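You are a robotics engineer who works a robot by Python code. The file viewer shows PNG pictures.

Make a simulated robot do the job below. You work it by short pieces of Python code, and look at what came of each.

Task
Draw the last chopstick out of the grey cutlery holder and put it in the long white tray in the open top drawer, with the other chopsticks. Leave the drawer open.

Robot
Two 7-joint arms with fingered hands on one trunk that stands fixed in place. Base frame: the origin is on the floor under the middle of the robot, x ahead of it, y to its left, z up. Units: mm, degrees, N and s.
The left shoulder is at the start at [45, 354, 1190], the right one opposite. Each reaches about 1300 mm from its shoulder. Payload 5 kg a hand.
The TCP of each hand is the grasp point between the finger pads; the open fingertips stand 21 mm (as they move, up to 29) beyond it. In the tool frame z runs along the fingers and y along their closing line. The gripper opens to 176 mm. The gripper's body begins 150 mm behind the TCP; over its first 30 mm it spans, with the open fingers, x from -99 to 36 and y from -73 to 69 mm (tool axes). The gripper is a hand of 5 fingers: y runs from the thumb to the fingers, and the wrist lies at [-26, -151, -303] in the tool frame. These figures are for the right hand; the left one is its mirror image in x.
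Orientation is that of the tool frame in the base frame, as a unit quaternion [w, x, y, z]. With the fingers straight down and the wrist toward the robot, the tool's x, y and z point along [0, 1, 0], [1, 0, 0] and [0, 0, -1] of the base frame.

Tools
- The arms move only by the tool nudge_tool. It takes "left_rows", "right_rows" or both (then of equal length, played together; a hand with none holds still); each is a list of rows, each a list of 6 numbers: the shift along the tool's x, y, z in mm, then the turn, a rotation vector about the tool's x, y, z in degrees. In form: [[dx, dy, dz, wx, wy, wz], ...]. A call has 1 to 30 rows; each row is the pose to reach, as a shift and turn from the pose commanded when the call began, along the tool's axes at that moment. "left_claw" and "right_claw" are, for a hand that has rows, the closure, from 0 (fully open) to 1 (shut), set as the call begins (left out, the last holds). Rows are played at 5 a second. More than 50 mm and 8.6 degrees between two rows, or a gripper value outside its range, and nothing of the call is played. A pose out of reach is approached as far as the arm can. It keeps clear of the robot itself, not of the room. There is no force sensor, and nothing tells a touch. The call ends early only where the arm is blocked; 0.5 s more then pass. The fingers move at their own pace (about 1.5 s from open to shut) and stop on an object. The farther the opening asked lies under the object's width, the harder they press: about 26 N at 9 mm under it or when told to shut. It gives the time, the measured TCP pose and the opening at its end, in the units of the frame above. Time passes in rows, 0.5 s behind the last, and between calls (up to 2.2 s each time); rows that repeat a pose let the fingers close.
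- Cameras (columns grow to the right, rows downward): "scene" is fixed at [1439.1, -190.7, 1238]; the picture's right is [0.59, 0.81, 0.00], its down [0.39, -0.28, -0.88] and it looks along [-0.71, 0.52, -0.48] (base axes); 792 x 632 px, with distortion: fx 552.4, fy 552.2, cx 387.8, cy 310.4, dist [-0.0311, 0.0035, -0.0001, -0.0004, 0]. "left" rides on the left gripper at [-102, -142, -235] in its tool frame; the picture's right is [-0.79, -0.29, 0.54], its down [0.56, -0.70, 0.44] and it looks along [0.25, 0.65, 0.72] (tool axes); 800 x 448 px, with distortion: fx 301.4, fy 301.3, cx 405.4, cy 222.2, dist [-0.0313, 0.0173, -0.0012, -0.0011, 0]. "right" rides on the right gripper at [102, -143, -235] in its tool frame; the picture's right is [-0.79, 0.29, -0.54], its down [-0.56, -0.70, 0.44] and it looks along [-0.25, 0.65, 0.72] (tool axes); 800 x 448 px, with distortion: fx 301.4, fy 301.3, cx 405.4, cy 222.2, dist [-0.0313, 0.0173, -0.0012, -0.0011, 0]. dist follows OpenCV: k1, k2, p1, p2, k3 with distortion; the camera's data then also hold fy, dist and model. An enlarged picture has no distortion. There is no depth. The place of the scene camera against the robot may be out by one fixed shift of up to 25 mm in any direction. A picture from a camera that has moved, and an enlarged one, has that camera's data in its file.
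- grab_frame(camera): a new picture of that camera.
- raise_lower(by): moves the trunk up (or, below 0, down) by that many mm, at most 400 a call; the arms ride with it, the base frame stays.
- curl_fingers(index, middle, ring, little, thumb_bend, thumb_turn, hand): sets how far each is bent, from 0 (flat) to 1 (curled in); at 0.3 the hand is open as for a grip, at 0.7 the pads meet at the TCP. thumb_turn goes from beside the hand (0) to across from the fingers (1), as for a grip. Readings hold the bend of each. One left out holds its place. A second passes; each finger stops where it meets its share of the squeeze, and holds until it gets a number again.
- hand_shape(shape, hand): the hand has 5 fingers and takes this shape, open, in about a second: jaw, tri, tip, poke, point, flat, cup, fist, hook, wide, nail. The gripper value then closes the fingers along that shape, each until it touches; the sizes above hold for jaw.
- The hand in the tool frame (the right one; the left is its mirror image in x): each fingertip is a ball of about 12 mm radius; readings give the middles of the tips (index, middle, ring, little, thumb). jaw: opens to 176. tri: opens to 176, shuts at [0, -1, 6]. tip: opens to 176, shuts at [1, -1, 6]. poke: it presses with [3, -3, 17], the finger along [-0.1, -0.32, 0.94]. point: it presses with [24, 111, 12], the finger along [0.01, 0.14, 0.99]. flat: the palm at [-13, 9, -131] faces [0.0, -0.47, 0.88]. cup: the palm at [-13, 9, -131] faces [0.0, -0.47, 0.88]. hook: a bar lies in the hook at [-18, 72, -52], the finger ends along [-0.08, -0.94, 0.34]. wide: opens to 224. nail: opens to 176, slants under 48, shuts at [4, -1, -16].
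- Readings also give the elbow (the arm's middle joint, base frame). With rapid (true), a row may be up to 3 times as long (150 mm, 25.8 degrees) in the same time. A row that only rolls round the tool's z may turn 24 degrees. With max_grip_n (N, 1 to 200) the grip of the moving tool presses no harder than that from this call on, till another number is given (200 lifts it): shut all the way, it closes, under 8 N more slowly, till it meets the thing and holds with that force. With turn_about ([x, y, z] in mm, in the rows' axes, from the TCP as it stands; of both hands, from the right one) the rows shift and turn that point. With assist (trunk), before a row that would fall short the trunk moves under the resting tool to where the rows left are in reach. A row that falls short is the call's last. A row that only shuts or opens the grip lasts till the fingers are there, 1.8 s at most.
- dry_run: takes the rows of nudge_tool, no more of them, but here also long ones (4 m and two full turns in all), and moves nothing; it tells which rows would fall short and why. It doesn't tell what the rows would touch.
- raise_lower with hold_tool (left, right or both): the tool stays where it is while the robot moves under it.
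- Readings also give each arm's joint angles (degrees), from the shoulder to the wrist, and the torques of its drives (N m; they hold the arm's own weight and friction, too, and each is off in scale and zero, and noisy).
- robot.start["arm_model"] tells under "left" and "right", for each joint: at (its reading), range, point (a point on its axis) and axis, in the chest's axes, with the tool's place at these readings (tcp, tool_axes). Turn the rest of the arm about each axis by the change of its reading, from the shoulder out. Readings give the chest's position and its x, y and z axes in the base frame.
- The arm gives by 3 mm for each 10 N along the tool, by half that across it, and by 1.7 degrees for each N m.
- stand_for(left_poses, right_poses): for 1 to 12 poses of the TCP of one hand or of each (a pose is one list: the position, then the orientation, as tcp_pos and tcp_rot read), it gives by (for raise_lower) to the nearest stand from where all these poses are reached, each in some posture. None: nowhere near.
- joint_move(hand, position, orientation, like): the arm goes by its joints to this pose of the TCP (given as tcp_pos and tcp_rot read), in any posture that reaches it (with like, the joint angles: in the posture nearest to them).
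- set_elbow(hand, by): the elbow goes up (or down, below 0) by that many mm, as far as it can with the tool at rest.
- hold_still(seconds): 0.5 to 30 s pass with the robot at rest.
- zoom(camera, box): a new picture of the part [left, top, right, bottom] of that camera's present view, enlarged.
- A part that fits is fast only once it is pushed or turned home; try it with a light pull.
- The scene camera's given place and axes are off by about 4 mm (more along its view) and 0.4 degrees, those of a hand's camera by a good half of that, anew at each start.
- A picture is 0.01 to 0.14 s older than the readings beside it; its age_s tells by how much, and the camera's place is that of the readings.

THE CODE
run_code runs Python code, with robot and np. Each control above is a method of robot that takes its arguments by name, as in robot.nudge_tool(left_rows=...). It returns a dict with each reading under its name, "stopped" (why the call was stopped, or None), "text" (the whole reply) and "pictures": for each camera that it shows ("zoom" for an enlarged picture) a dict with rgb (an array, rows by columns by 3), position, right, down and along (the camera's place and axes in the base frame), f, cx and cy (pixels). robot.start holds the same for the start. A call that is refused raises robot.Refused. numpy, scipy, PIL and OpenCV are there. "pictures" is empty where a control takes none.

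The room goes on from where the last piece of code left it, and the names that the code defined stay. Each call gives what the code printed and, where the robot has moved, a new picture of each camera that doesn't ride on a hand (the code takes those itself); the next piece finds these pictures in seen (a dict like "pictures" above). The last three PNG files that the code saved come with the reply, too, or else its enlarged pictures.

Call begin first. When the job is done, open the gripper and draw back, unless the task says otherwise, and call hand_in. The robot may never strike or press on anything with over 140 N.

Request:
begin()

```text
The code runs in /workdir/runs/start0.
t: 0.0
left_tcp_pos: [599.5, 694.9, 1094.7]
left_tcp_rot: [-0.002, 0.706, 0.708, 0.0]
left_width: 175.7
left_shape: jaw
left_bend: [0.3, 0.3, 0.3, 0.3, 0.3, 0.97]
left_fingertips: [[-11.3, 99.7, 5.7], [19.2, 99.5, 6.5], [48.8, 100.0, -0.7], [75.1, 98.5, -32.5], [0.0, -101.7, 4.2]]
left_joint angles: [28.1, 71.3, 20.8, 116.1, 75.4, -101.9, 18.8]
left_joint torques: [18.12, 44.24, 24.57, 7.94, -2.51, 4.87, 0.07]
left_elbow: [130.3, 831.5, 1067.4]
right_tcp_pos: [658.1, 67.3, 1051.8]
right_tcp_rot: [0.0, 0.707, 0.707, 0.0]
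right_width: 175.6
right_shape: jaw
right_bend: [0.3, 0.3, 0.3, 0.3, 0.3, 0.97]
right_fingertips: [[11.8, 99.9, 6.1], [-18.9, 100.3, 7.4], [-48.0, 101.4, 0.3], [-74.6, 98.0, -32.0], [1.0, -100.7, 3.8]]
right_joint angles: [91.4, 6.3, -65.1, 109.0, 52.0, -116.7, 83.8]
right_joint torques: [57.51, -4.25, 35.21, 7.38, -4.48, 1.77, -0.59]
right_elbow: [545.7, -376.8, 1169.0]
trunk travel left (down, up): [-350.0, 451.0]
chest position: [42.3, 0.3, 1191.6]
chest axes: [[0.9935, 0.0003, -0.1135], [-0.0004, 1.0, -0.0002], [0.1135, 0.0002, 0.9935]]
at 0 s; pictures: scene
```

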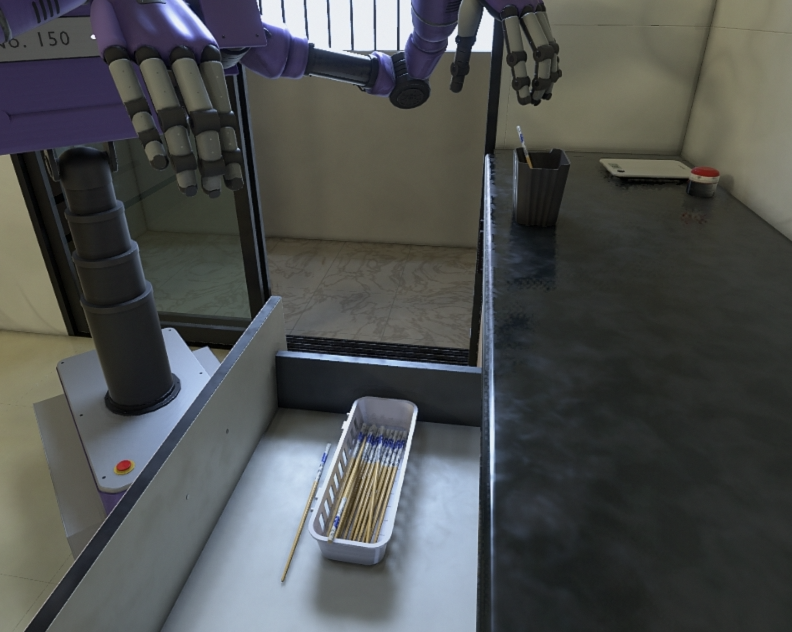

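```python
from PIL import Image
import json
def save(p,name):
    Image.fromarray(np.asarray(p['rgb']).astype(np.uint8)).save(name)
def info(p):
    return {k:(np.round(v,4).tolist() if k!='rgb' and not isinstance(v,(str,type(None))) else None if k=='rgb' else v) for k,v in p.items()}
print(robot.start.keys())
print(robot.start['arm_model'])
L0=robot.grab_frame(camera='left')['pictures']['left'];R0=robot.grab_frame(camera='right')['pictures']['right']
save(L0,'L0.png');save(R0,'R0.png')
print(info(L0));print(info(R0))
Z0=robot.zoom(camera='scene',box=[470,100,620,240])['pictures']['zoom'];save(Z0,'Z0.png');print(info(Z0))
print(info(robot.start['pictures']['scene']))
```

```text
dict_keys(['stopped', 'text', 't', 'left_tcp_pos', 'left_tcp_rot', 'left_width', 'left_shape', 'left_bend', 'left_fingertips', 'left_joint angles', 'left_joint torques', 'left_elbow', 'right_tcp_pos', 'right_tcp_rot', 'right_width', 'right_shape', 'right_bend', 'right_fingertips', 'right_joint angles', 'right_joint torques', 'right_elbow', 'trunk travel left (down, up)', 'chest position', 'chest axes', 'pictures', 'arm_model'])
{'left': {'at': [28.08, 71.29, 20.82, 116.1, 75.39, -101.93, 18.83], 'range': [[-66.0, 170.0], [-23.0, 147.0], [-147.0, 147.0], [2.0, 144.0], [-164.0, 164.0], [-115.0, 115.0], [-172.0, 172.0]], 'point': [[3.0, 268.2, -0.9], [3.0, 353.9, -0.9], [26.2, 495.8, -42.9], [104.4, 831.0, -113.5], [196.9, 817.7, 6.4], [360.0, 719.1, 255.1], [398.4, 719.3, 215.7]], 'axis': [[0.0, -1.0, -0.0002], [0.8755, -0.0001, 0.4832], [-0.155, -0.9472, 0.2806], [0.739, -0.2997, -0.6033], [-0.5205, 0.3145, -0.7938], [-0.2274, -0.9472, -0.2262], [-0.6977, -0.0036, 0.7164]], 'slides': [False, False, False, False, False, False, False], 'tcp': [547.8, 693.9, -26.2], 'tool_axes': [[-0.0041, 1.0, 0.001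], [0.992, 0.004, 0.1261], [0.1261, 0.0015, -0.992]]}, 'right': {'at': [91.4, 6.32, -65.11, 109.04, 51.98, -116.68, 83.78], 'range': [[-66.0, 170.0], [-23.0, 147.0], [-147.0, 147.0], [2.0, 144.0], [-164.0, 164.0], [-115.0, 115.0], [-172.0, 172.0]], 'point': [[3.0, -268.6, -1.0], [3.0, -354.3, -1.0], [151.7, -370.8, 4.8], [501.8, -376.1, 33.8], [501.2, -238.2, 97.6], [424.4, 40.1, 219.4], [462.9, 40.1, 180.1]], 'axis': [[0.0, -1.0, -0.0002], [0.0387, 0.0002, -0.9993], [0.9932, -0.11, 0.0384], [-0.0814, -0.4185, 0.9046], [-0.2451, 0.8881, 0.3888], [0.7109, -0.108, 0.6949], [0.699, 0.0003, -0.7151]], 'slides': [False, False, False, False, False, False, False], 'tcp': [612.6, 66.4, -61.5], 'tool_axes': [[-0.0005, 1.0, 0.0], [0.9918, 0.0005, 0.1279], [0.1279, 0.0001, -0.9918]]}}
{'position': [456.8, 591.7, 1330.3], 'right': [-0.2847, -0.7917, -0.5405], 'down': [-0.7061, 0.5546, -0.4403], 'along': [0.6484, 0.2562, -0.7169], 'f': 301.4, 'cx': 405.4, 'cy': 222.2, 'fy': 301.3, 'dist': [-0.0313, 0.0173, -0.0012, -0.0011, 0.0], 'model': 'radial', 'age_s': 0.053, 'rgb': None}
{'position': [515.4, 170.3, 1285.8], 'right': [0.2868, -0.7915, 0.5397], 'down': [-0.7024, -0.5568, -0.4435], 'along': [0.6515, -0.2518, -0.7157], 'f': 301.4, 'cx': 405.4, 'cy': 222.2, 'fy': 301.3, 'dist': [-0.0313, 0.0173, -0.0012, -0.0011, 0.0], 'model': 'radial', 'age_s': 0.037, 'rgb': None}
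{'position': [1439.1, -190.7, 1238.0], 'right': [0.5875, 0.8092, 0.0], 'down': [0.386, -0.2802, -0.8789], 'along': [-0.7113, 0.5164, -0.477], 'f': 2458.0, 'cx': -309.2, 'cy': 946.0, 'age_s': 0.082, 'rgb': None}
{'position': [1439.1, -190.7, 1238.0], 'right': [0.5875, 0.8092, 0.0], 'down': [0.386, -0.2802, -0.8789], 'along': [-0.7113, 0.5164, -0.477], 'f': 552.4, 'cx': 387.8, 'cy': 310.4, 'fy': 552.2, 'dist': [-0.0311, 0.0035, -0.0001, -0.0004, 0.0], 'model': 'radial', 'age_s': 0.082, 'rgb': None}
at 0 s; pictures: L0.png, R0.png, Z0.png
```

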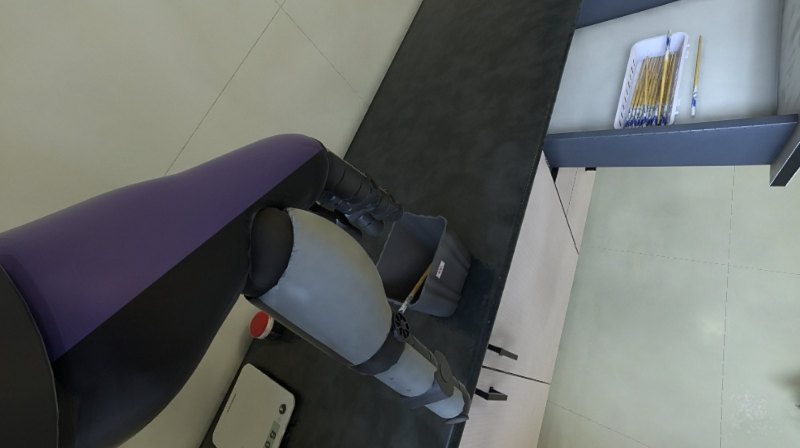

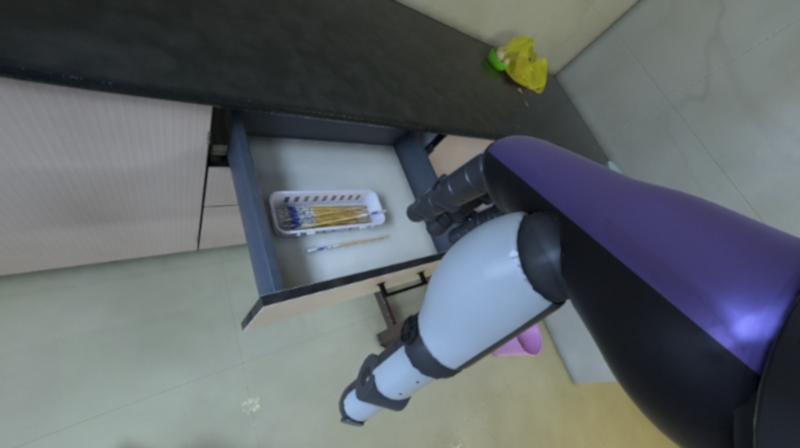

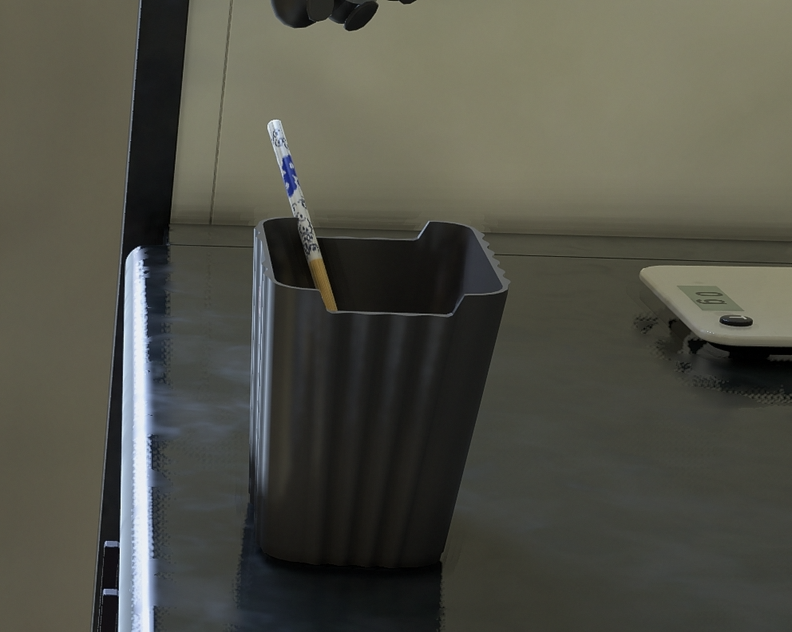

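```python
Z1=robot.zoom(camera='scene',box=[250,380,490,600])['pictures']['zoom'];save(Z1,'Z1.png');print(info(Z1))
Z2=robot.zoom(camera='left',box=[340,190,540,350])['pictures']['zoom'];save(Z2,'Z2.png');print(info(Z2))
Z3=robot.zoom(camera='right',box=[240,150,440,280])['pictures']['zoom'];save(Z3,'Z3.png');print(info(Z3))
```

```text
{'position': [1439.1, -190.7, 1238.0], 'right': [0.5875, 0.8092, 0.0], 'down': [0.386, -0.2802, -0.8789], 'along': [-0.7113, 0.5164, -0.477], 'f': 1566.1, 'cx': 446.8, 'cy': -197.6, 'age_s': 0.082, 'rgb': None}
{'position': [456.8, 591.7, 1330.3], 'right': [-0.2847, -0.7917, -0.5405], 'down': [-0.7061, 0.5546, -0.4403], 'along': [0.6484, 0.2562, -0.7169], 'f': 834.4, 'cx': 302.3, 'cy': 89.5, 'age_s': 0.053, 'rgb': None}
{'position': [515.4, 170.3, 1285.8], 'right': [0.2868, -0.7915, 0.5397], 'down': [-0.7024, -0.5568, -0.4435], 'along': [0.6515, -0.2518, -0.7157], 'f': 1029.8, 'cx': 625.3, 'cy': 248.1, 'age_s': 0.037, 'rgb': None}
at 0 s; pictures: Z1.png, Z2.png, Z3.png
```

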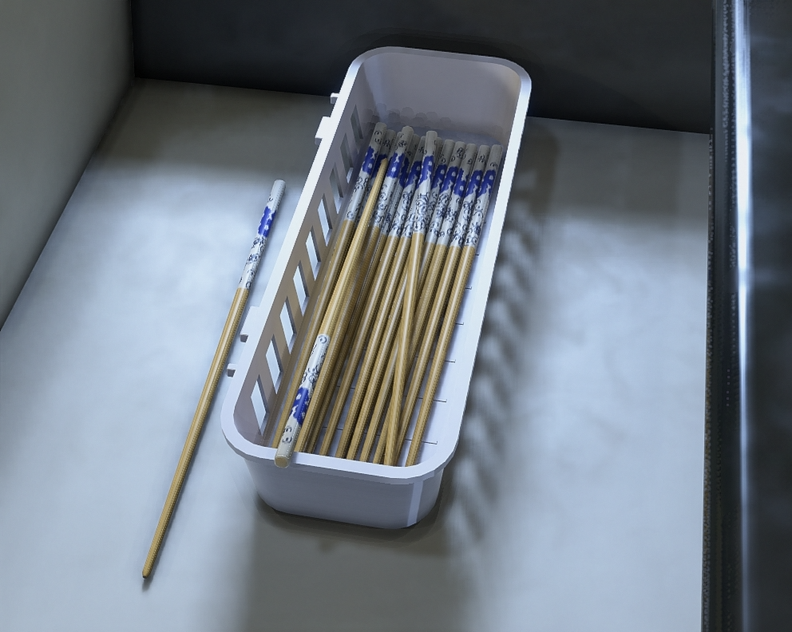

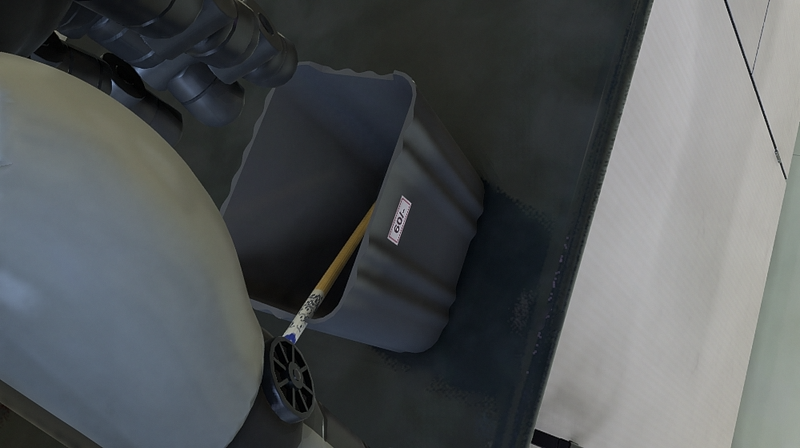

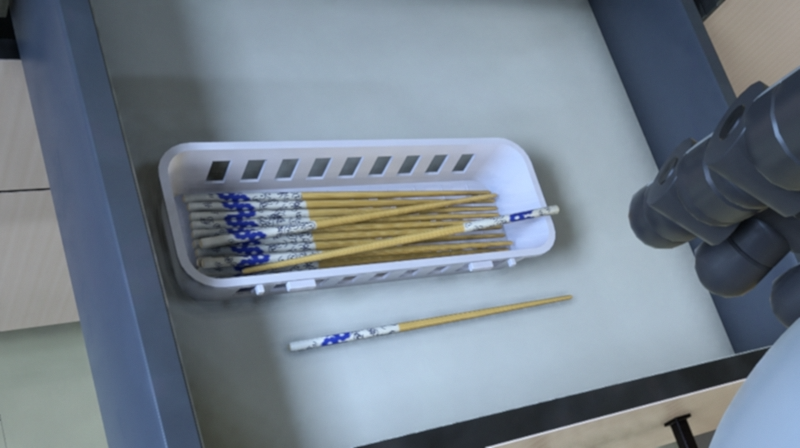

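```python
import cv2
from scipy.spatial.transform import Rotation as Rot
S0=robot.start['pictures']['scene']
def ray(p,u,v):
    f=p['f'];fy=p.get('fy',f)
    if 'dist' in p and p['dist'] is not None:
        K=np.array([[f,0,p['cx']],[0,fy,p['cy']],[0,0,1]])
        x,y=cv2.undistortPoints(np.array([[[u,v]]],float),K,np.array(p['dist'],float))[0,0]
    else: x,y=(u-p['cx'])/f,(v-p['cy'])/fy
    d=x*np.array(p['right'])+y*np.array(p['down'])+np.array(p['along'])
    return np.array(p['position'],float),d/np.linalg.norm(d)
def tri(*obs):
    A=np.zeros((3,3));b=np.zeros(3);rs=[ray(*o) for o in obs]
    for o,d in rs:
        M=np.eye(3)-np.outer(d,d);A+=M;b+=M@o
    X=np.linalg.solve(A,b)
    return X.round(1),[round(float(np.linalg.norm(np.cross(X-o,d))),1) for o,d in rs]
def onz(p,u,v,z):
    o,d=ray(p,u,v);return (o+d*(z-o[2])/d[2]).round(1)
def proj(p,X):
    X=np.array(X,float)-np.array(p['position']);x,y,z=[X@np.array(p[k]) for k in('right','down','along')]
    x/=z;y/=z
    if 'dist' in p and p['dist'] is not None:
        k1,k2,p1,p2,k3=p['dist'];r=x*x+y*y;s=1+k1*r+k2*r*r+k3*r**3
        x,y=x*s+2*p1*x*y+p2*(r+2*x*x),y*s+p1*(r+2*y*y)+2*p2*x*y
    return np.array([p['f']*x+p['cx'],p.get('fy',p['f'])*y+p['cy']]).round(1)
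print('stray top',tri((Z1,279,183),(Z3,291,347),(L0,693,116)))
print('stray tip',tri((Z1,145,576),(Z3,571,297),(L0,700,36)))
print('stray top LR',tri((Z3,291,347),(L0,693,116)))
print('stray tip LR',tri((Z3,571,297),(L0,700,36)))
print('leaning top',tri((Z1,282,462),(Z3,557,210),(L0,669,31)))
print('holder wood/white',tri((Z0,316,260),(Z2,319,290)))
print('holder blue low',tri((Z0,293,195),(Z2,290,338)))
```

```text
stray top (array([853.4, 132.6, 637.6]), [10.6, 5.0, 5.9])
stray tip (array([1026.7,  -34.9,  635.8]), [11.0, 4.4, 6.8])
stray top LR (array([857.4, 136.6, 634.9]), [0.3, 0.3])
stray tip LR (array([1032.2,  -32.1,  631.5]), [0.9, 0.9])
leaning top (array([1049.2,   21.6,  688.3]), [11.0, 3.7, 7.5])
holder wood/white (array([657.6, 749.4, 969.4]), [4.7, 4.7])
holder blue low (array([629.7, 760.6, 993.9]), [5.0, 5.0])
at 0 s; pictures: none, as the robot has not moved
```

```python
Z4=robot.zoom(camera='left',box=[590,10,760,140])['pictures']['zoom'];save(Z4,'Z4.png')
Z5=robot.zoom(camera='scene',box=[90,20,270,210])['pictures']['zoom'];save(Z5,'Z5.png')
Z6=robot.zoom(camera='scene',box=[430,0,590,130])['pictures']['zoom'];save(Z6,'Z6.png')
def Rq(q): return Rot.from_quat([q[1],q[2],q[3],q[0]])
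def qR(R):
    q=R.as_quat();return [q[3],q[0],q[1],q[2]]
s=robot.start
for h,Z in(('right',Z5),('left',Z6)):
    R=Rq(s[h+'_tcp_rot']);P=np.array(s[h+'_tcp_pos'])
    print(h,[proj(Z,P+R.apply(t)).tolist() for t in s[h+'_fingertips']])
```

```text
right [[623.2, 534.2], [550.0, 550.2], [474.7, 544.8], [385.4, 466.8], [429.2, 441.0]]
left [[490.6, 494.1], [540.3, 489.6], [591.2, 465.0], [641.0, 377.2], [167.3, 436.6]]
at 0 s; pictures: Z4.png, Z5.png, Z6.png
```

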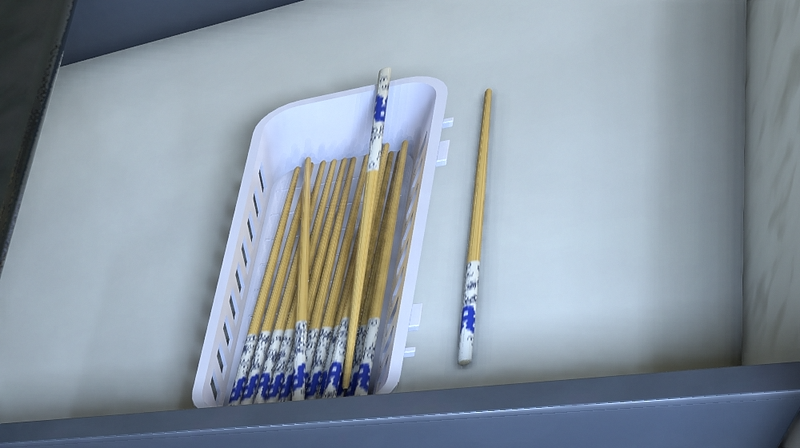

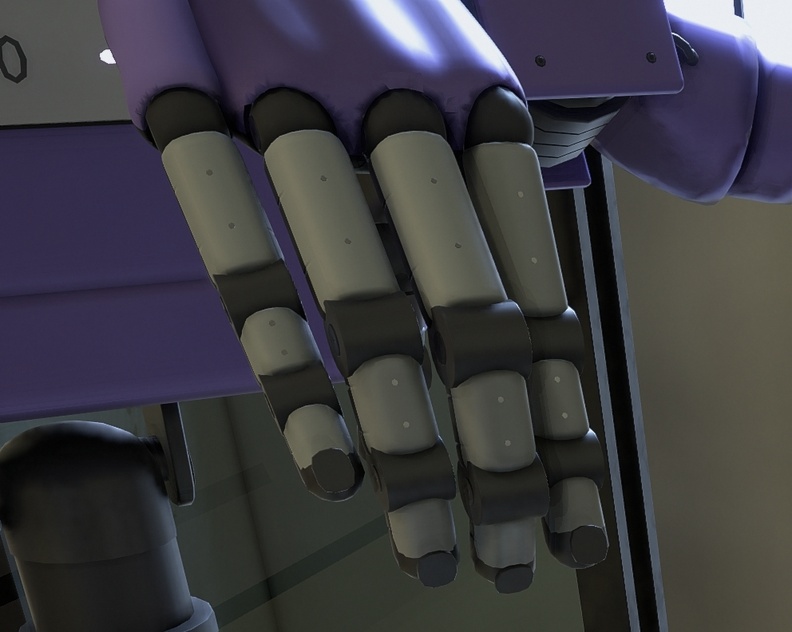

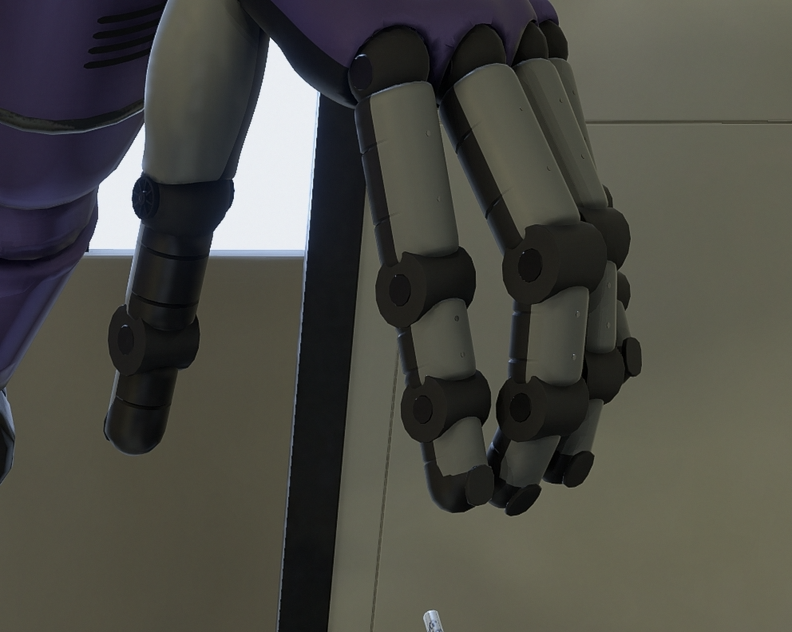

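```python
from scipy.optimize import least_squares
def tips(s,h):
    R=Rq(s[h+'_tcp_rot']);P=np.array(s[h+'_tcp_pos']);return [P+R.apply(t) for t in s[h+'_fingertips']]
tr=tips(s,'right');tl=tips(s,'left')
st=tri((Z3,291,347),(Z4,465,361));sp=tri((Z3,571,297),(Z4,489,91));lt=tri((Z3,557,210),(Z4,385,71));sw=tri((Z3,399,328),(Z4,474,262))
print(st,sp,lt,sw)
pts=[(Z5,tr[0],574,538),(Z5,tr[1],503,560),(Z5,tr[2],425,555),(Z5,tr[3],326,468),(Z6,tl[0],456,485),(Z6,tl[4],136,426),(Z1,st[0],279,183),(Z1,sp[0],145,576),(Z1,lt[0],282,462),(Z1,sw[0],243,288)]
def adj(p,x):
    q=dict(p);R=Rot.from_rotvec(np.radians(x[3:]));q['position']=np.array(p['position'])+x[:3]
    for k in('right','down','along'):q[k]=R.apply(p[k])
    return q
def res(x):
    r=[]
    for p,X,u,v in pts:
        o,d=ray(adj(p,x),u,v);r+=list(np.cross(X-o,d))
    return np.r_[r,x[3:]/0.4*1.5]
f=least_squares(res,np.zeros(6));XS=f.x;print(XS.round(2),f.fun.round(1))
A=lambda p:adj(p,XS)
S0a,Z0a,Z1a=A(S0),A(Z0),A(Z1)
print('holder wood/white',tri((Z0a,316,260),(Z2,319,290)))
print('holder blue low',tri((Z0a,293,195),(Z2,290,338)))
print('drawer front top corner',tri((S0a,273,296),(R0,243,326),(L0,783,185)))
print('tray tab',tri((Z1a,323,127),(Z3,300,286),(Z4,416,315)))
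print('tray tab2',tri((Z1a,252,318),(Z3,481,266),(Z4,442,153)))
print('floor corner',tri((Z1a,134,78),(R0,283,290)))
```

```text
(array([857.4, 136.7, 636.6]), [0.5, 0.5]) (array([1030. ,  -31.4,  633.5]), [0.5, 0.5]) (array([1054.1,   24.3,  685.5]), [0.7, 0.7]) (array([915.5,  79.8, 636.4]), [0.8, 0.8])
[15.87 22.2   4.43 -0.65  0.06  0.47] [-0.2  0.2  1.  -0.6 -1.8  0.2 -0.6 -1.5  0.7  0.   2.4  2.4 -0.5 -0.8
 -1.8  0.1  0.1 -0.5 -0.9 -0.2  0.8  0.5 -0.3 -0.4  2.2  1.1 -1.2  1.1
  1.  -0.5 -2.4  0.2  1.8]
holder wood/white (array([665.4, 756.4, 962.3]), [0.2, 0.2])
holder blue low (array([637.2, 768.3, 986.6]), [0.7, 0.7])
drawer front top corner (array([616.7, 191.5, 760.2]), [30.0, 30.5, 48.3])
tray tab (array([876.3, 155.1, 679.9]), [0.2, 1.5, 1.5])
tray tab2 (array([971.2,  57. , 679.4]), [0.8, 1.4, 0.7])
floor corner (array([741.4, 121.3, 646.9]), [16.0, 16.0])
at 0 s; pictures: none, as the robot has not moved
```

```python
zr=683
for nm,p,L in (('Z3',Z3,[(175,146),(505,139),(555,240),(195,283),(160,170),(535,165),(220,288),(535,255)]),('Z1',Z1a,[(385,47),(505,58),(531,85),(455,450),(415,477),(250,455),(222,415),(350,65)]),('Z4',Z4,[(255,125),(290,103),(415,77),(447,95),(398,380),(192,395)])):
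    print(nm,[onz(p,u,v,zr)[:2].tolist() for u,v in L])
print('front top', tri((S0a,273,296),(R0,262,297),(L0,798,115)))
print('front top b', tri((S0a,282,297),(R0,262,297)), tri((S0a,271,296),(R0,243,326)))
# counter edge: planes from two cameras
def line2(p1,a1,b1,p2,a2,b2):
    o1,d1=ray(p1,*a1);_,e1=ray(p1,*b1);o2,d2=ray(p2,*a2);_,e2=ray(p2,*b2)
    n2=np.cross(d2,e2)
    out=[]
    for d in(d1,e1):
        t=((o2-o1)@n2)/(d@n2);out.append((o1+t*d).round(1))
    return out
print('counter edge',line2(L0,(578,10),(462,440),R0,(0,76),(400,126)))
print('counter edge',line2(S0a,(485,170),(488,620),R0,(0,76),(400,126)))
print('side wall top',line2(S0a,(285,352),(480,368),R0,(232,115),(262,290)))
print('side wall top',line2(L0,(548,135),(795,115),R0,(240,115),(278,290)))
print('front top',line2(S0a,(281,298),(48,628),R0,(265,297),(435,255)))
print('holder base',tri((Z0a,262,555),(Z2,484,185)))
print('holder rim',tri((Z0a,275,283),(Z2,412,85)), tri((Z0a,262,225),(Z2,325,322)))
```

```text
Z3 [[911.0, 269.6], [1085.8, 87.6], [1028.4, 14.7], [835.5, 208.2], [889.9, 266.7], [1081.6, 56.4], [841.5, 194.6], [1004.6, 23.8]]
Z1 [[841.3, 218.7], [890.3, 268.4], [918.0, 265.5], [1088.7, 90.3], [1089.7, 69.1], [1039.9, 18.8], [1014.7, 19.0], [843.3, 193.5]]
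Z4 [[1088.0, 88.8], [1085.5, 65.2], [1036.8, 19.1], [1007.4, 23.7], [844.1, 194.3], [917.9, 265.6]]
front top (array([667.2, 167.2, 804.8]), [17.4, 2.9, 19.8])
front top b (array([664.5, 166.2, 809.1]), [1.4, 1.4]) (array([621.7, 164.5, 794. ]), [0.8, 0.8])
counter edge [array([1144.2,  173.8,  830.4]), array([489.9, 816.3, 828.7])]
counter edge [array([325.1, 976.6, 829.5]), array([1288.5,   41.4,  823.9])]
side wall top [array([684.7, 152.9, 713.2]), array([934.2, 381.6, 724.7])]
side wall top [array([967.8, 390. , 728. ]), array([701.6, 144.2, 746.5])]
front top [array([661.3, 167.1, 805.9]), array([1076.6, -245.9,  803.2])]
holder base (array([728.4, 670. , 852.7]), [1.6, 1.6])
holder rim (array([730.1, 657.3, 979.4]), [1.4, 1.4]) (array([638.2, 750.3, 976.3]), [3.0, 3.0])
at 0 s; pictures: none, as the robot has not moved
```

```python
cur=dict(robot.start)
def upd(r):
    global cur
    cur=r
    if r.get('stopped'):print('STOPPED',r['stopped'])
    return r
def pose(h='left'): return np.array(cur[h+'_tcp_pos'],float),Rq(cur[h+'_tcp_rot'])
def mkrows(way,h='left',step=30,ang=6,start=None):
    P0,R0_=start or pose(h);rows=[];Pa,Ra=P0,R0_
    for P,R in way:
        P=np.array(P,float);R=Ra if R is None else R
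        rv=(Ra.inv()*R).as_rotvec()
        n=max(1,int(np.ceil(max(np.linalg.norm(P-Pa)/step,np.degrees(np.linalg.norm(rv))/ang))))
        for i in range(1,n+1):
            Pi=Pa+(P-Pa)*i/n;Ri=Ra*Rot.from_rotvec(rv*i/n)
            rows.append([float(v) for v in np.r_[R0_.inv().apply(Pi-P0),np.degrees((R0_.inv()*Ri).as_rotvec())]])
        Pa,Ra=P,R
    return rows
def show(h='left'):
    print(h,cur[h+'_tcp_pos'],cur[h+'_tcp_rot'],'w',cur[h+'_width'],'J',cur[h+'_joint angles'],'elbow',cur[h+'_elbow'])
def go(way,h='left',step=30,ang=6,claw=None,**kw):
    rows=mkrows(way,h,step,ang)
    assert len(rows)<=30,len(rows)
    a={h+'_rows':rows}
    if claw is not None:a[h+'_claw']=claw
    r=upd(robot.nudge_tool(**a,**kw));show(h);return r
def grab(c,name=None):
    p=robot.grab_frame(camera=c)['pictures'][c]
    if c=='scene':p=A(p)
    if name:save(p,name)
    return p
def zm(c,box,name=None):
    p=robot.zoom(camera=c,box=[int(b) for b in box])['pictures']['zoom']
    if c=='scene':p=A(p)
    if name:save(p,name)
    return p
go([([590,800,1150],None)])
L1=grab('left','L1.png')
c=proj(L1,[660,740,960]);print(c)
Z7=zm('left',[c[0]-80,c[1]-60,c[0]+80,c[1]+60],'Z7.png')
```

```text
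left [587.9, 799.0, 1149.3] [-0.002, 0.704, 0.71, 0.0] w 175.7 J [30.4, 75.3, 24.5, 103.0, 77.8, -103.7, 7.0] elbow [121.5, 841.3, 1104.9]
[494.4 262.7]
at 2 s; pictures: scene, L1.png, Z7.png
```

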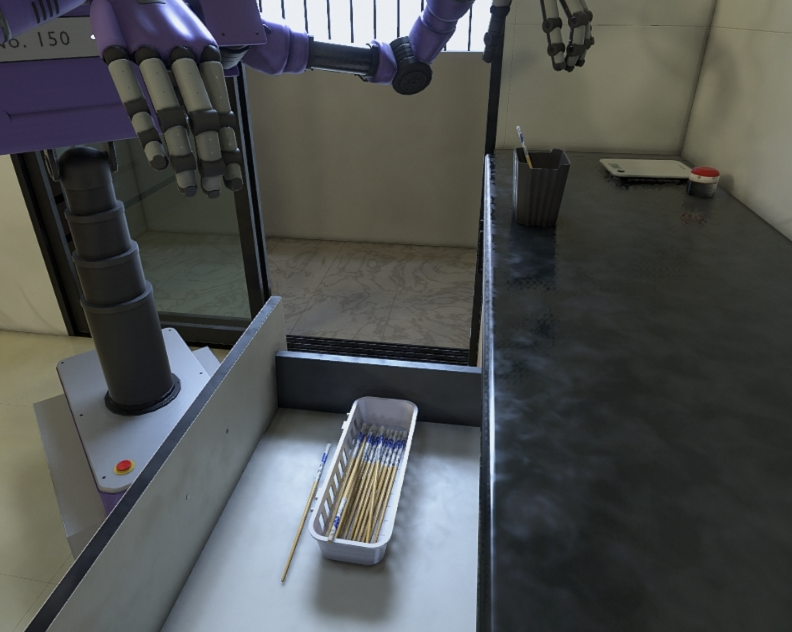

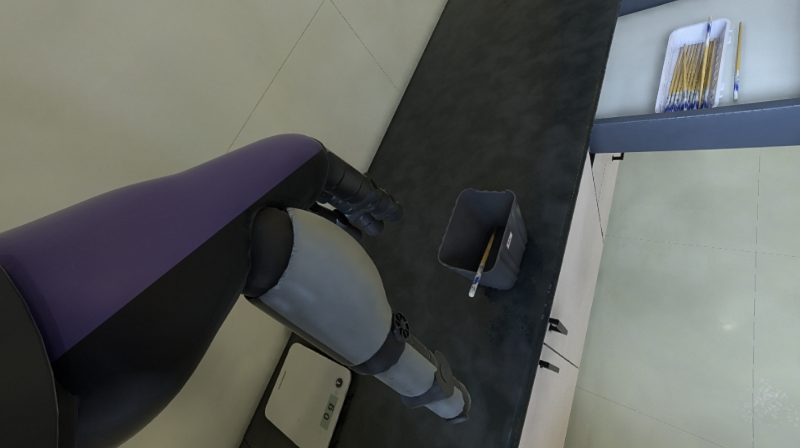

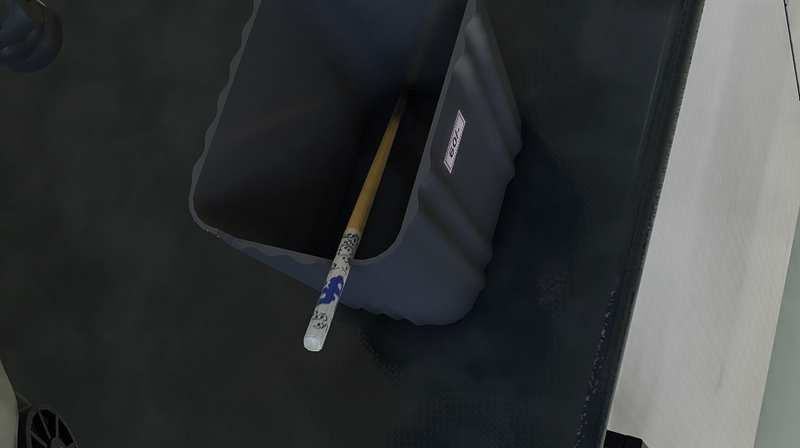

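```python
top=tri((Z0a,274,123),(Z7,313,343));ww=tri((Z0a,316,260),(Z7,353,231),(Z2,319,290));bl=tri((Z0a,290,176),(Z7,332,291))
print(top,ww,bl)
print('line',line2(Z7,(313,343),(403,96),Z0a,(274,123),(331,308)))
d=ww[0]-top[0];print(np.linalg.norm(d),d/np.linalg.norm(d), top[0]+243*d/np.linalg.norm(d))
print('sticker',tri((Z7,454,142),(Z2,399,221)))
for nm,o in (('near-right',[(Z0a,275,283),(L1,514,194),(Z2,412,85)]),('far-left',[(Z0a,262,225),(Z7,388,258),(Z2,330,317)]),('far-right',[(Z0a,472,228),(Z7,193,215)]),('notch',[(Z0a,428,222),(Z7,217,235)])):
    print(nm,tri(*o))
for sh in('tri','tip'):
    upd(robot.hand_shape(shape=sh,hand='left'));print(sh,cur['left_fingertips'],cur['left_width'],cur['left_bend'])
    for cl in(0.7,0.85,1.0):
        upd(robot.nudge_tool(left_rows=[[0]*6]*5,left_claw=cl));print(cl,cur['left_fingertips'],cur['left_width'],cur['left_bend'])
    zm('scene',[440,0,640,150],sh+'_s.png')
grab('left','L2.png')
```

```text
(array([ 609.8,  780.8, 1014.6]), [0.8, 0.8]) (array([665.9, 756.6, 962.5]), [0.7, 1.0, 0.3]) (array([632.7, 770. , 994.5]), [0.7, 0.7])
line [array([ 596.9,  774.3, 1045. ]), array([753.3, 712.6, 891.3])]
80.29483171412717 [ 0.69867511 -0.30138926 -0.6488587 ] [779.57805058 707.56240955 856.92733627]
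sticker (array([682. , 703.7, 952.8]), [0.9, 0.9])
near-right (array([730.8, 657.5, 979.7]), [2.0, 1.3, 0.8])
far-left (array([640.5, 747.7, 976.8]), [2.8, 1.4, 1.6])
far-right (array([707. , 814. , 976.2]), [0.7, 0.7])
notch (array([689.3, 806. , 977.9]), [1.0, 1.0])
tri [[-15.1, 98.5, 5.8], [15.5, 99.5, 6.8], [43.6, -11.3, -94.2], [64.1, -16.1, -99.2], [0.3, -102.2, 3.1]] 173.8 [0.31, 0.3, 0.94, 0.93, 0.3, 0.97]
0.7 [[-14.2, 39.4, 6.8], [14.9, 38.1, 7.4], [44.2, -12.4, -96.8], [64.3, -14.9, -107.9], [-0.3, -39.8, 5.0]] 53.3 [0.58, 0.58, 0.95, 0.96, 0.58, 1.0]
0.85 [[-15.0, 25.0, 7.3], [14.8, 25.2, 5.8], [43.1, -11.4, -97.1], [63.5, -13.7, -108.2], [-0.4, -27.5, 5.1]] 26.3 [0.64, 0.64, 0.95, 0.96, 0.64, 1.0]
1.0 [[-14.8, 7.5, 7.0], [16.4, 6.7, 4.5], [43.0, -10.6, -113.2], [64.3, -11.2, -121.8], [-0.5, -6.5, 2.5]] 0.0 [0.71, 0.71, 1.0, 1.0, 0.71, 1.0]
tip [[-2.5, 95.0, 6.3], [15.7, -9.2, -78.4], [44.0, -11.9, -103.3], [65.0, -14.1, -111.9], [0.0, -97.0, 5.0]] 161.5 [0.32, 0.92, 0.97, 0.98, 0.33, 0.98]
0.7 [[-1.4, 39.3, 7.1], [15.1, -6.3, -82.0], [44.5, -11.5, -95.7], [62.9, -13.8, -107.6], [0.0, -40.2, 4.9]] 52.3 [0.58, 0.93, 0.95, 0.96, 0.58, 1.0]
0.85 [[-1.5, 24.4, 6.5], [14.4, -6.5, -82.4], [43.1, -12.2, -96.5], [62.9, -13.8, -107.6], [0.5, -27.1, 5.2]] 24.3 [0.64, 0.93, 0.95, 0.96, 0.64, 1.0]
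1.0 [[-3.4, 9.5, 7.6], [14.6, -5.6, -99.0], [43.9, -10.8, -111.8], [64.5, -10.8, -121.3], [-0.1, -10.5, 4.8]] 0.0 [0.7, 1.0, 1.0, 1.0, 0.7, 1.0]
at 18 s; pictures: scene, tri_s.png, tip_s.png, L2.png
```

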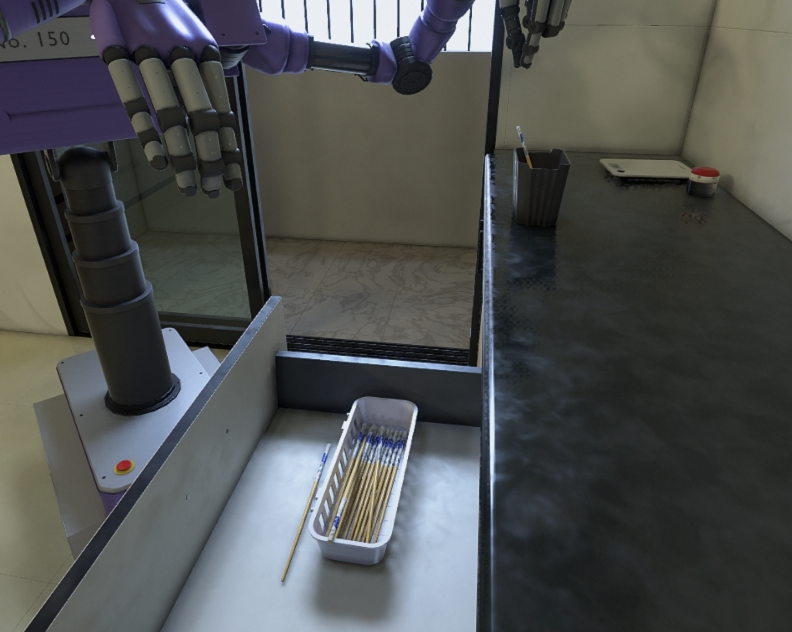

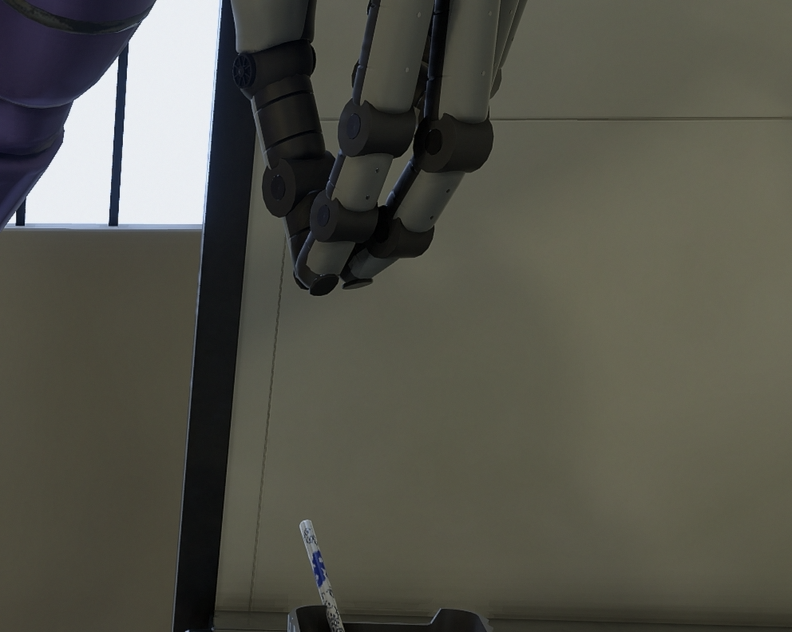

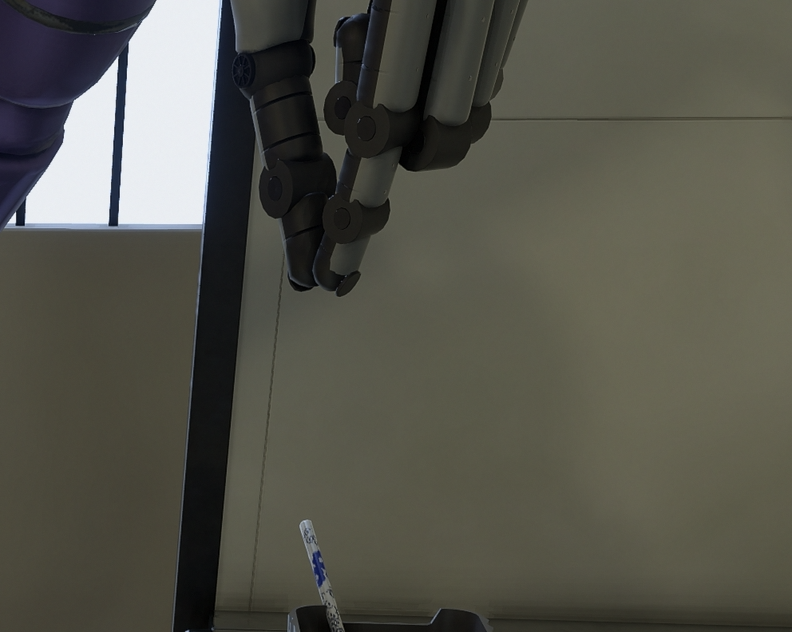

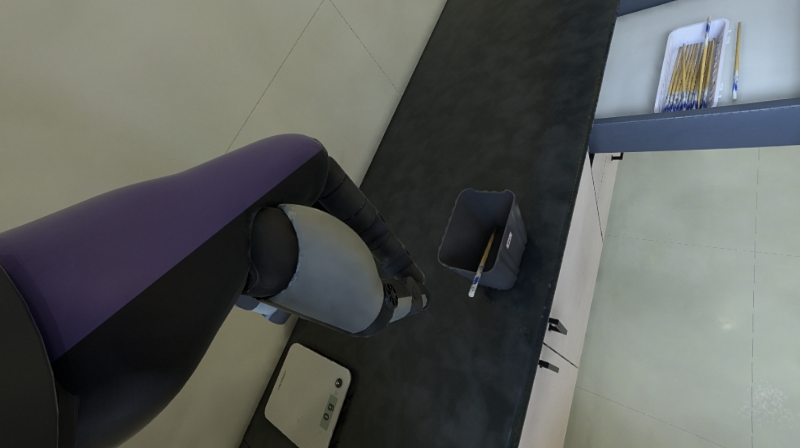

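```python
T=np.array([609.8,780.8,1014.6]);c=np.array([0.6987,-0.3014,-0.6489]);c/=np.linalg.norm(c)
def grasp(phi,t=0):
    x=-c;z=np.array([0,0,-1.])-c*(c@[0,0,-1.]);z/=np.linalg.norm(z);y=np.cross(z,x)
    R=Rot.from_matrix(np.c_[x,y,z])
    return R*Rot.from_euler('x',-phi,degrees=True)*Rot.from_euler('y',-t,degrees=True)
av=np.array([0.715,-0.699,0]);av/=np.linalg.norm(av);nv=np.array([-av[1],av[0],0])
def an(a,n,z):return av*a+nv*n+[0,0,z]
def toan(P):P=np.array(P,float);return np.array([P@av,P@nv,P[2]]).round(1)
Rt=Rot.from_matrix(np.c_[-av,nv,[0,0,-1]])
G=T+24*c
def longrows(way,h='left'):return mkrows(way,h,step=1e4,ang=60)
for phi in(0,20,35,50,70):
    R=grasp(phi)
    print(phi,R.as_matrix().T.round(2).tolist(),(G+R.apply([26,-151,-303])).round())
    way=[(G-R.apply([0,0,80]),R),(G,R),(G+[0,0,180],R),(an(495,785,950),Rt),(an(495,785,685),Rt)]
    print(robot.dry_run(left_rows=longrows(way))['text'])
Pr,Rr=pose('right')
print(robot.dry_run(right_rows=longrows([([620,-380,1100],Rot.from_euler('z',35,degrees=True)*Rr)],'right'))['text'])
```

```text
0 [[-0.7, 0.3, 0.65], [0.4, 0.92, 0.0], [-0.6, 0.26, -0.76]] [ 729.  565. 1246.]
left hand would fall short: row 6 (row 6: the arm would meet the other arm; short by 67.0 mm and 0.0 degrees; another posture of the arm reaches the last pose; with assist the robot looks for a place from which the rows are in reach)
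left fingertips at the last pose, as now bent (base frame): [[912.0, 221.0, 680.0], [889.0, 223.0, 787.0], [864.0, 240.0, 799.0], [850.0, 254.0, 809.0], [896.0, 209.0, 682.0]]
20 [[-0.7, 0.3, 0.65], [0.58, 0.77, 0.26], [-0.42, 0.56, -0.72]] [ 650.  496. 1193.]
left hand would fall short: row 6 (row 6: the arm would meet the other arm; short by 67.0 mm and 0.0 degrees; another posture of the arm reaches the last pose; with assist the robot looks for a place from which the rows are in reach)
left fingertips at the last pose, as now bent (base frame): [[912.0, 221.0, 680.0], [889.0, 223.0, 787.0], [864.0, 240.0, 799.0], [850.0, 254.0, 809.0], [896.0, 209.0, 682.0]]
35 [[-0.7, 0.3, 0.65], [0.67, 0.6, 0.44], [-0.26, 0.74, -0.62]] [ 587.  467. 1139.]
left hand would fall short: row 6 (row 6: the arm would meet the other arm; short by 67.0 mm and 0.0 degrees; another posture of the arm reaches the last pose; with assist the robot looks for a place from which the rows are in reach)
left fingertips at the last pose, as now bent (base frame): [[912.0, 221.0, 680.0], [889.0, 223.0, 787.0], [864.0, 240.0, 799.0], [850.0, 254.0, 809.0], [896.0, 209.0, 682.0]]
50 [[-0.7, 0.3, 0.65], [0.71, 0.39, 0.58], [-0.08, 0.87, -0.49]] [ 525.  459. 1076.]
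left hand would fall short: row 6, 7 (row 6: joint 1, 2 at its end (1 is at the shoulder); short by 191.0 mm and 17.0 degrees; another posture of the arm reaches the last pose; with assist the robot looks for a place from which the rows are in reach)
left fingertips at the last pose, as now bent (base frame): [[912.0, 221.0, 680.0], [889.0, 223.0, 787.0], [864.0, 240.0, 799.0], [850.0, 254.0, 809.0], [896.0, 209.0, 682.0]]
70 [[-0.7, 0.3, 0.65], [0.7, 0.07, 0.72], [0.17, 0.95, -0.26]] [452. 482. 987.]
left hand would fall short: row 6, 7 (row 6: the arm would meet the other arm; short by 97.0 mm and 12.0 degrees; another posture of the arm reaches the last pose; with assist the robot looks for a place from which the rows are in reach)
left fingertips at the last pose, as now bent (base frame): [[912.0, 221.0, 680.0], [889.0, 223.0, 787.0], [864.0, 240.0, 799.0], [850.0, 254.0, 809.0], [896.0, 209.0, 682.0]]
every row is in reach
right fingertips at the last pose, as now bent (base frame): [[695.0, -314.0, 1094.0], [712.0, -338.0, 1094.0], [730.0, -361.0, 1101.0], [743.0, -385.0, 1133.0], [537.0, -438.0, 1096.0]]
at 18 s; pictures: scene
```

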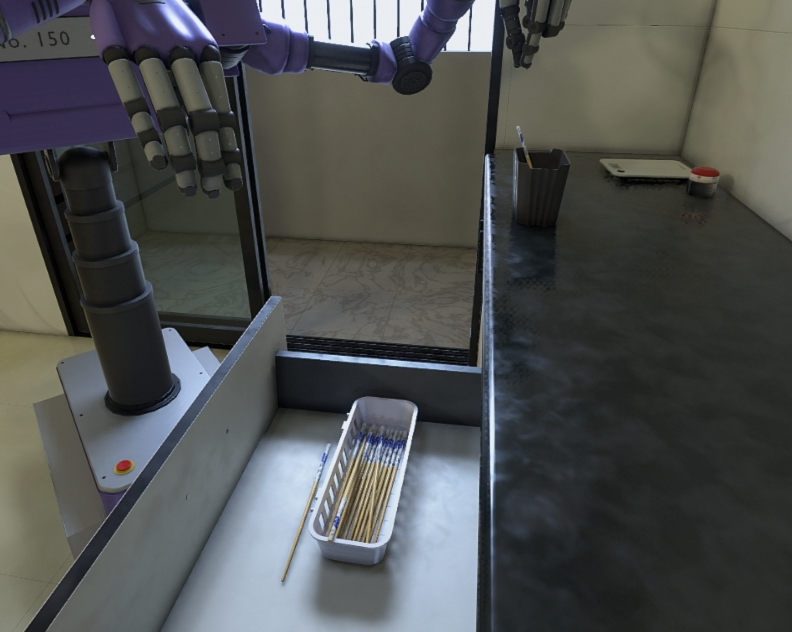

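```python
go([([680,-380,1100],Rot.from_euler('z',35,degrees=True)*Rr)],'right')
R1=grab('right','R1.png')
for phi in(0,15,25,35):
    R=grasp(phi)
    way=[(G-R.apply([0,0,80]),R),(G,R),(G+[0,0,180],R),(an(495,785,950),Rt),(an(495,785,685),Rt)]
    print(phi,robot.dry_run(left_rows=longrows(way))['text'])
```

```text
right [680.0, -380.4, 1099.4] [0.0, 0.461, 0.887, 0.001] w 175.7 J [91.4, 65.3, -55.9, 116.6, 90.8, -81.5, 16.6] elbow [285.6, -794.4, 1190.8]
0 every row is in reach
left fingertips at the last pose, as now bent (base frame): [[912.0, 222.0, 679.0], [889.0, 225.0, 789.0], [866.0, 243.0, 800.0], [850.0, 257.0, 809.0], [896.0, 210.0, 681.0]]
15 every row is in reach
left fingertips at the last pose, as now bent (base frame): [[912.0, 222.0, 679.0], [889.0, 225.0, 789.0], [866.0, 243.0, 800.0], [850.0, 257.0, 809.0], [896.0, 210.0, 681.0]]
25 every row is in reach
left fingertips at the last pose, as now bent (base frame): [[912.0, 222.0, 679.0], [889.0, 225.0, 789.0], [866.0, 243.0, 800.0], [850.0, 257.0, 809.0], [896.0, 210.0, 681.0]]
35 every row is in reach
left fingertips at the last pose, as now bent (base frame): [[912.0, 222.0, 679.0], [889.0, 225.0, 789.0], [866.0, 243.0, 800.0], [850.0, 257.0, 809.0], [896.0, 210.0, 681.0]]
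at 22 s; pictures: scene, R1.png
```

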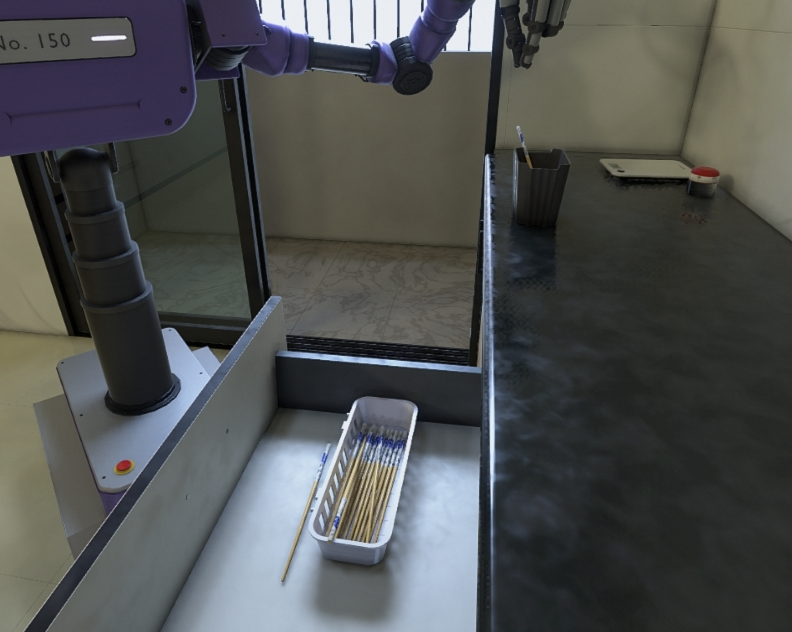

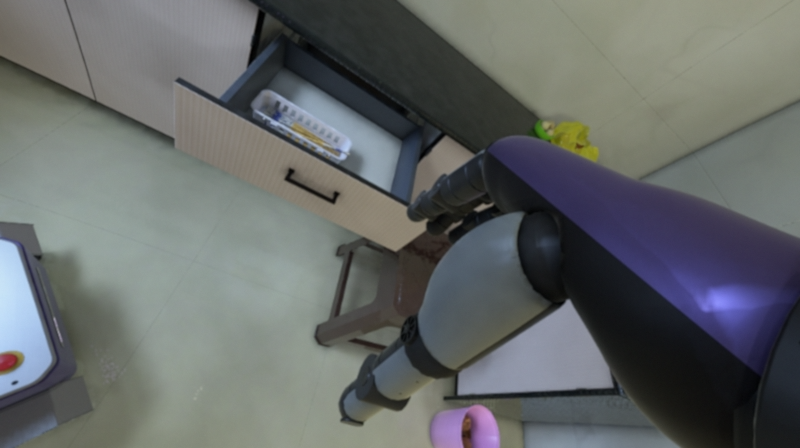

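```python
upd(robot.hand_shape(shape='tri',hand='left'))
Rg=grasp(20)
go([(G-Rg.apply([0,0,70]),Rg)],claw=0.78,step=20,ang=4)
upd(robot.hold_still(seconds=0.6));show()
print(cur['left_fingertips'])
L3=grab('left','L3.png')
cc=proj(L3,G);print(cc)
Z8=zm('left',[cc[0]-90,cc[1]-70,cc[0]+90,cc[1]+70],'Z8.png')
Z9=zm('scene',[460,60,610,190],'Z9.png')
print(proj(Z8,T),proj(Z8,T+80.3*c),proj(Z9,T),proj(Z9,T+80.3*c),[proj(Z9,t) for t in tips(cur,'left')])
```

```text
left [654.6, 738.2, 1050.3] [-0.3, 0.244, 0.893, 0.229] w 36.1 J [136.7, 51.9, -136.9, 107.5, 60.4, -116.3, 82.8] elbow [310.4, 729.6, 1382.8]
left [654.7, 737.7, 1050.6] [-0.3, 0.244, 0.893, 0.229] w 36.1 J [136.7, 51.8, -136.9, 107.5, 60.4, -116.3, 82.8] elbow [313.2, 729.4, 1385.6]
[[-15.2, 31.4, 6.7], [15.0, 32.5, 6.9], [43.4, -12.3, -97.0], [63.7, -14.7, -107.2], [-1.0, -33.1, 6.0]]
[445.9 304.4]
[346.  255.2] [538.8 142.1] [313.7 325.2] [358.6 472.2] [array([414. , 282.9]), array([397.9, 225.8]), array([276.6,  31.9]), array([257.9, -24.1]), array([255.2, 297.6])]
at 29 s; pictures: scene, L3.png, Z8.png, Z9.png
```

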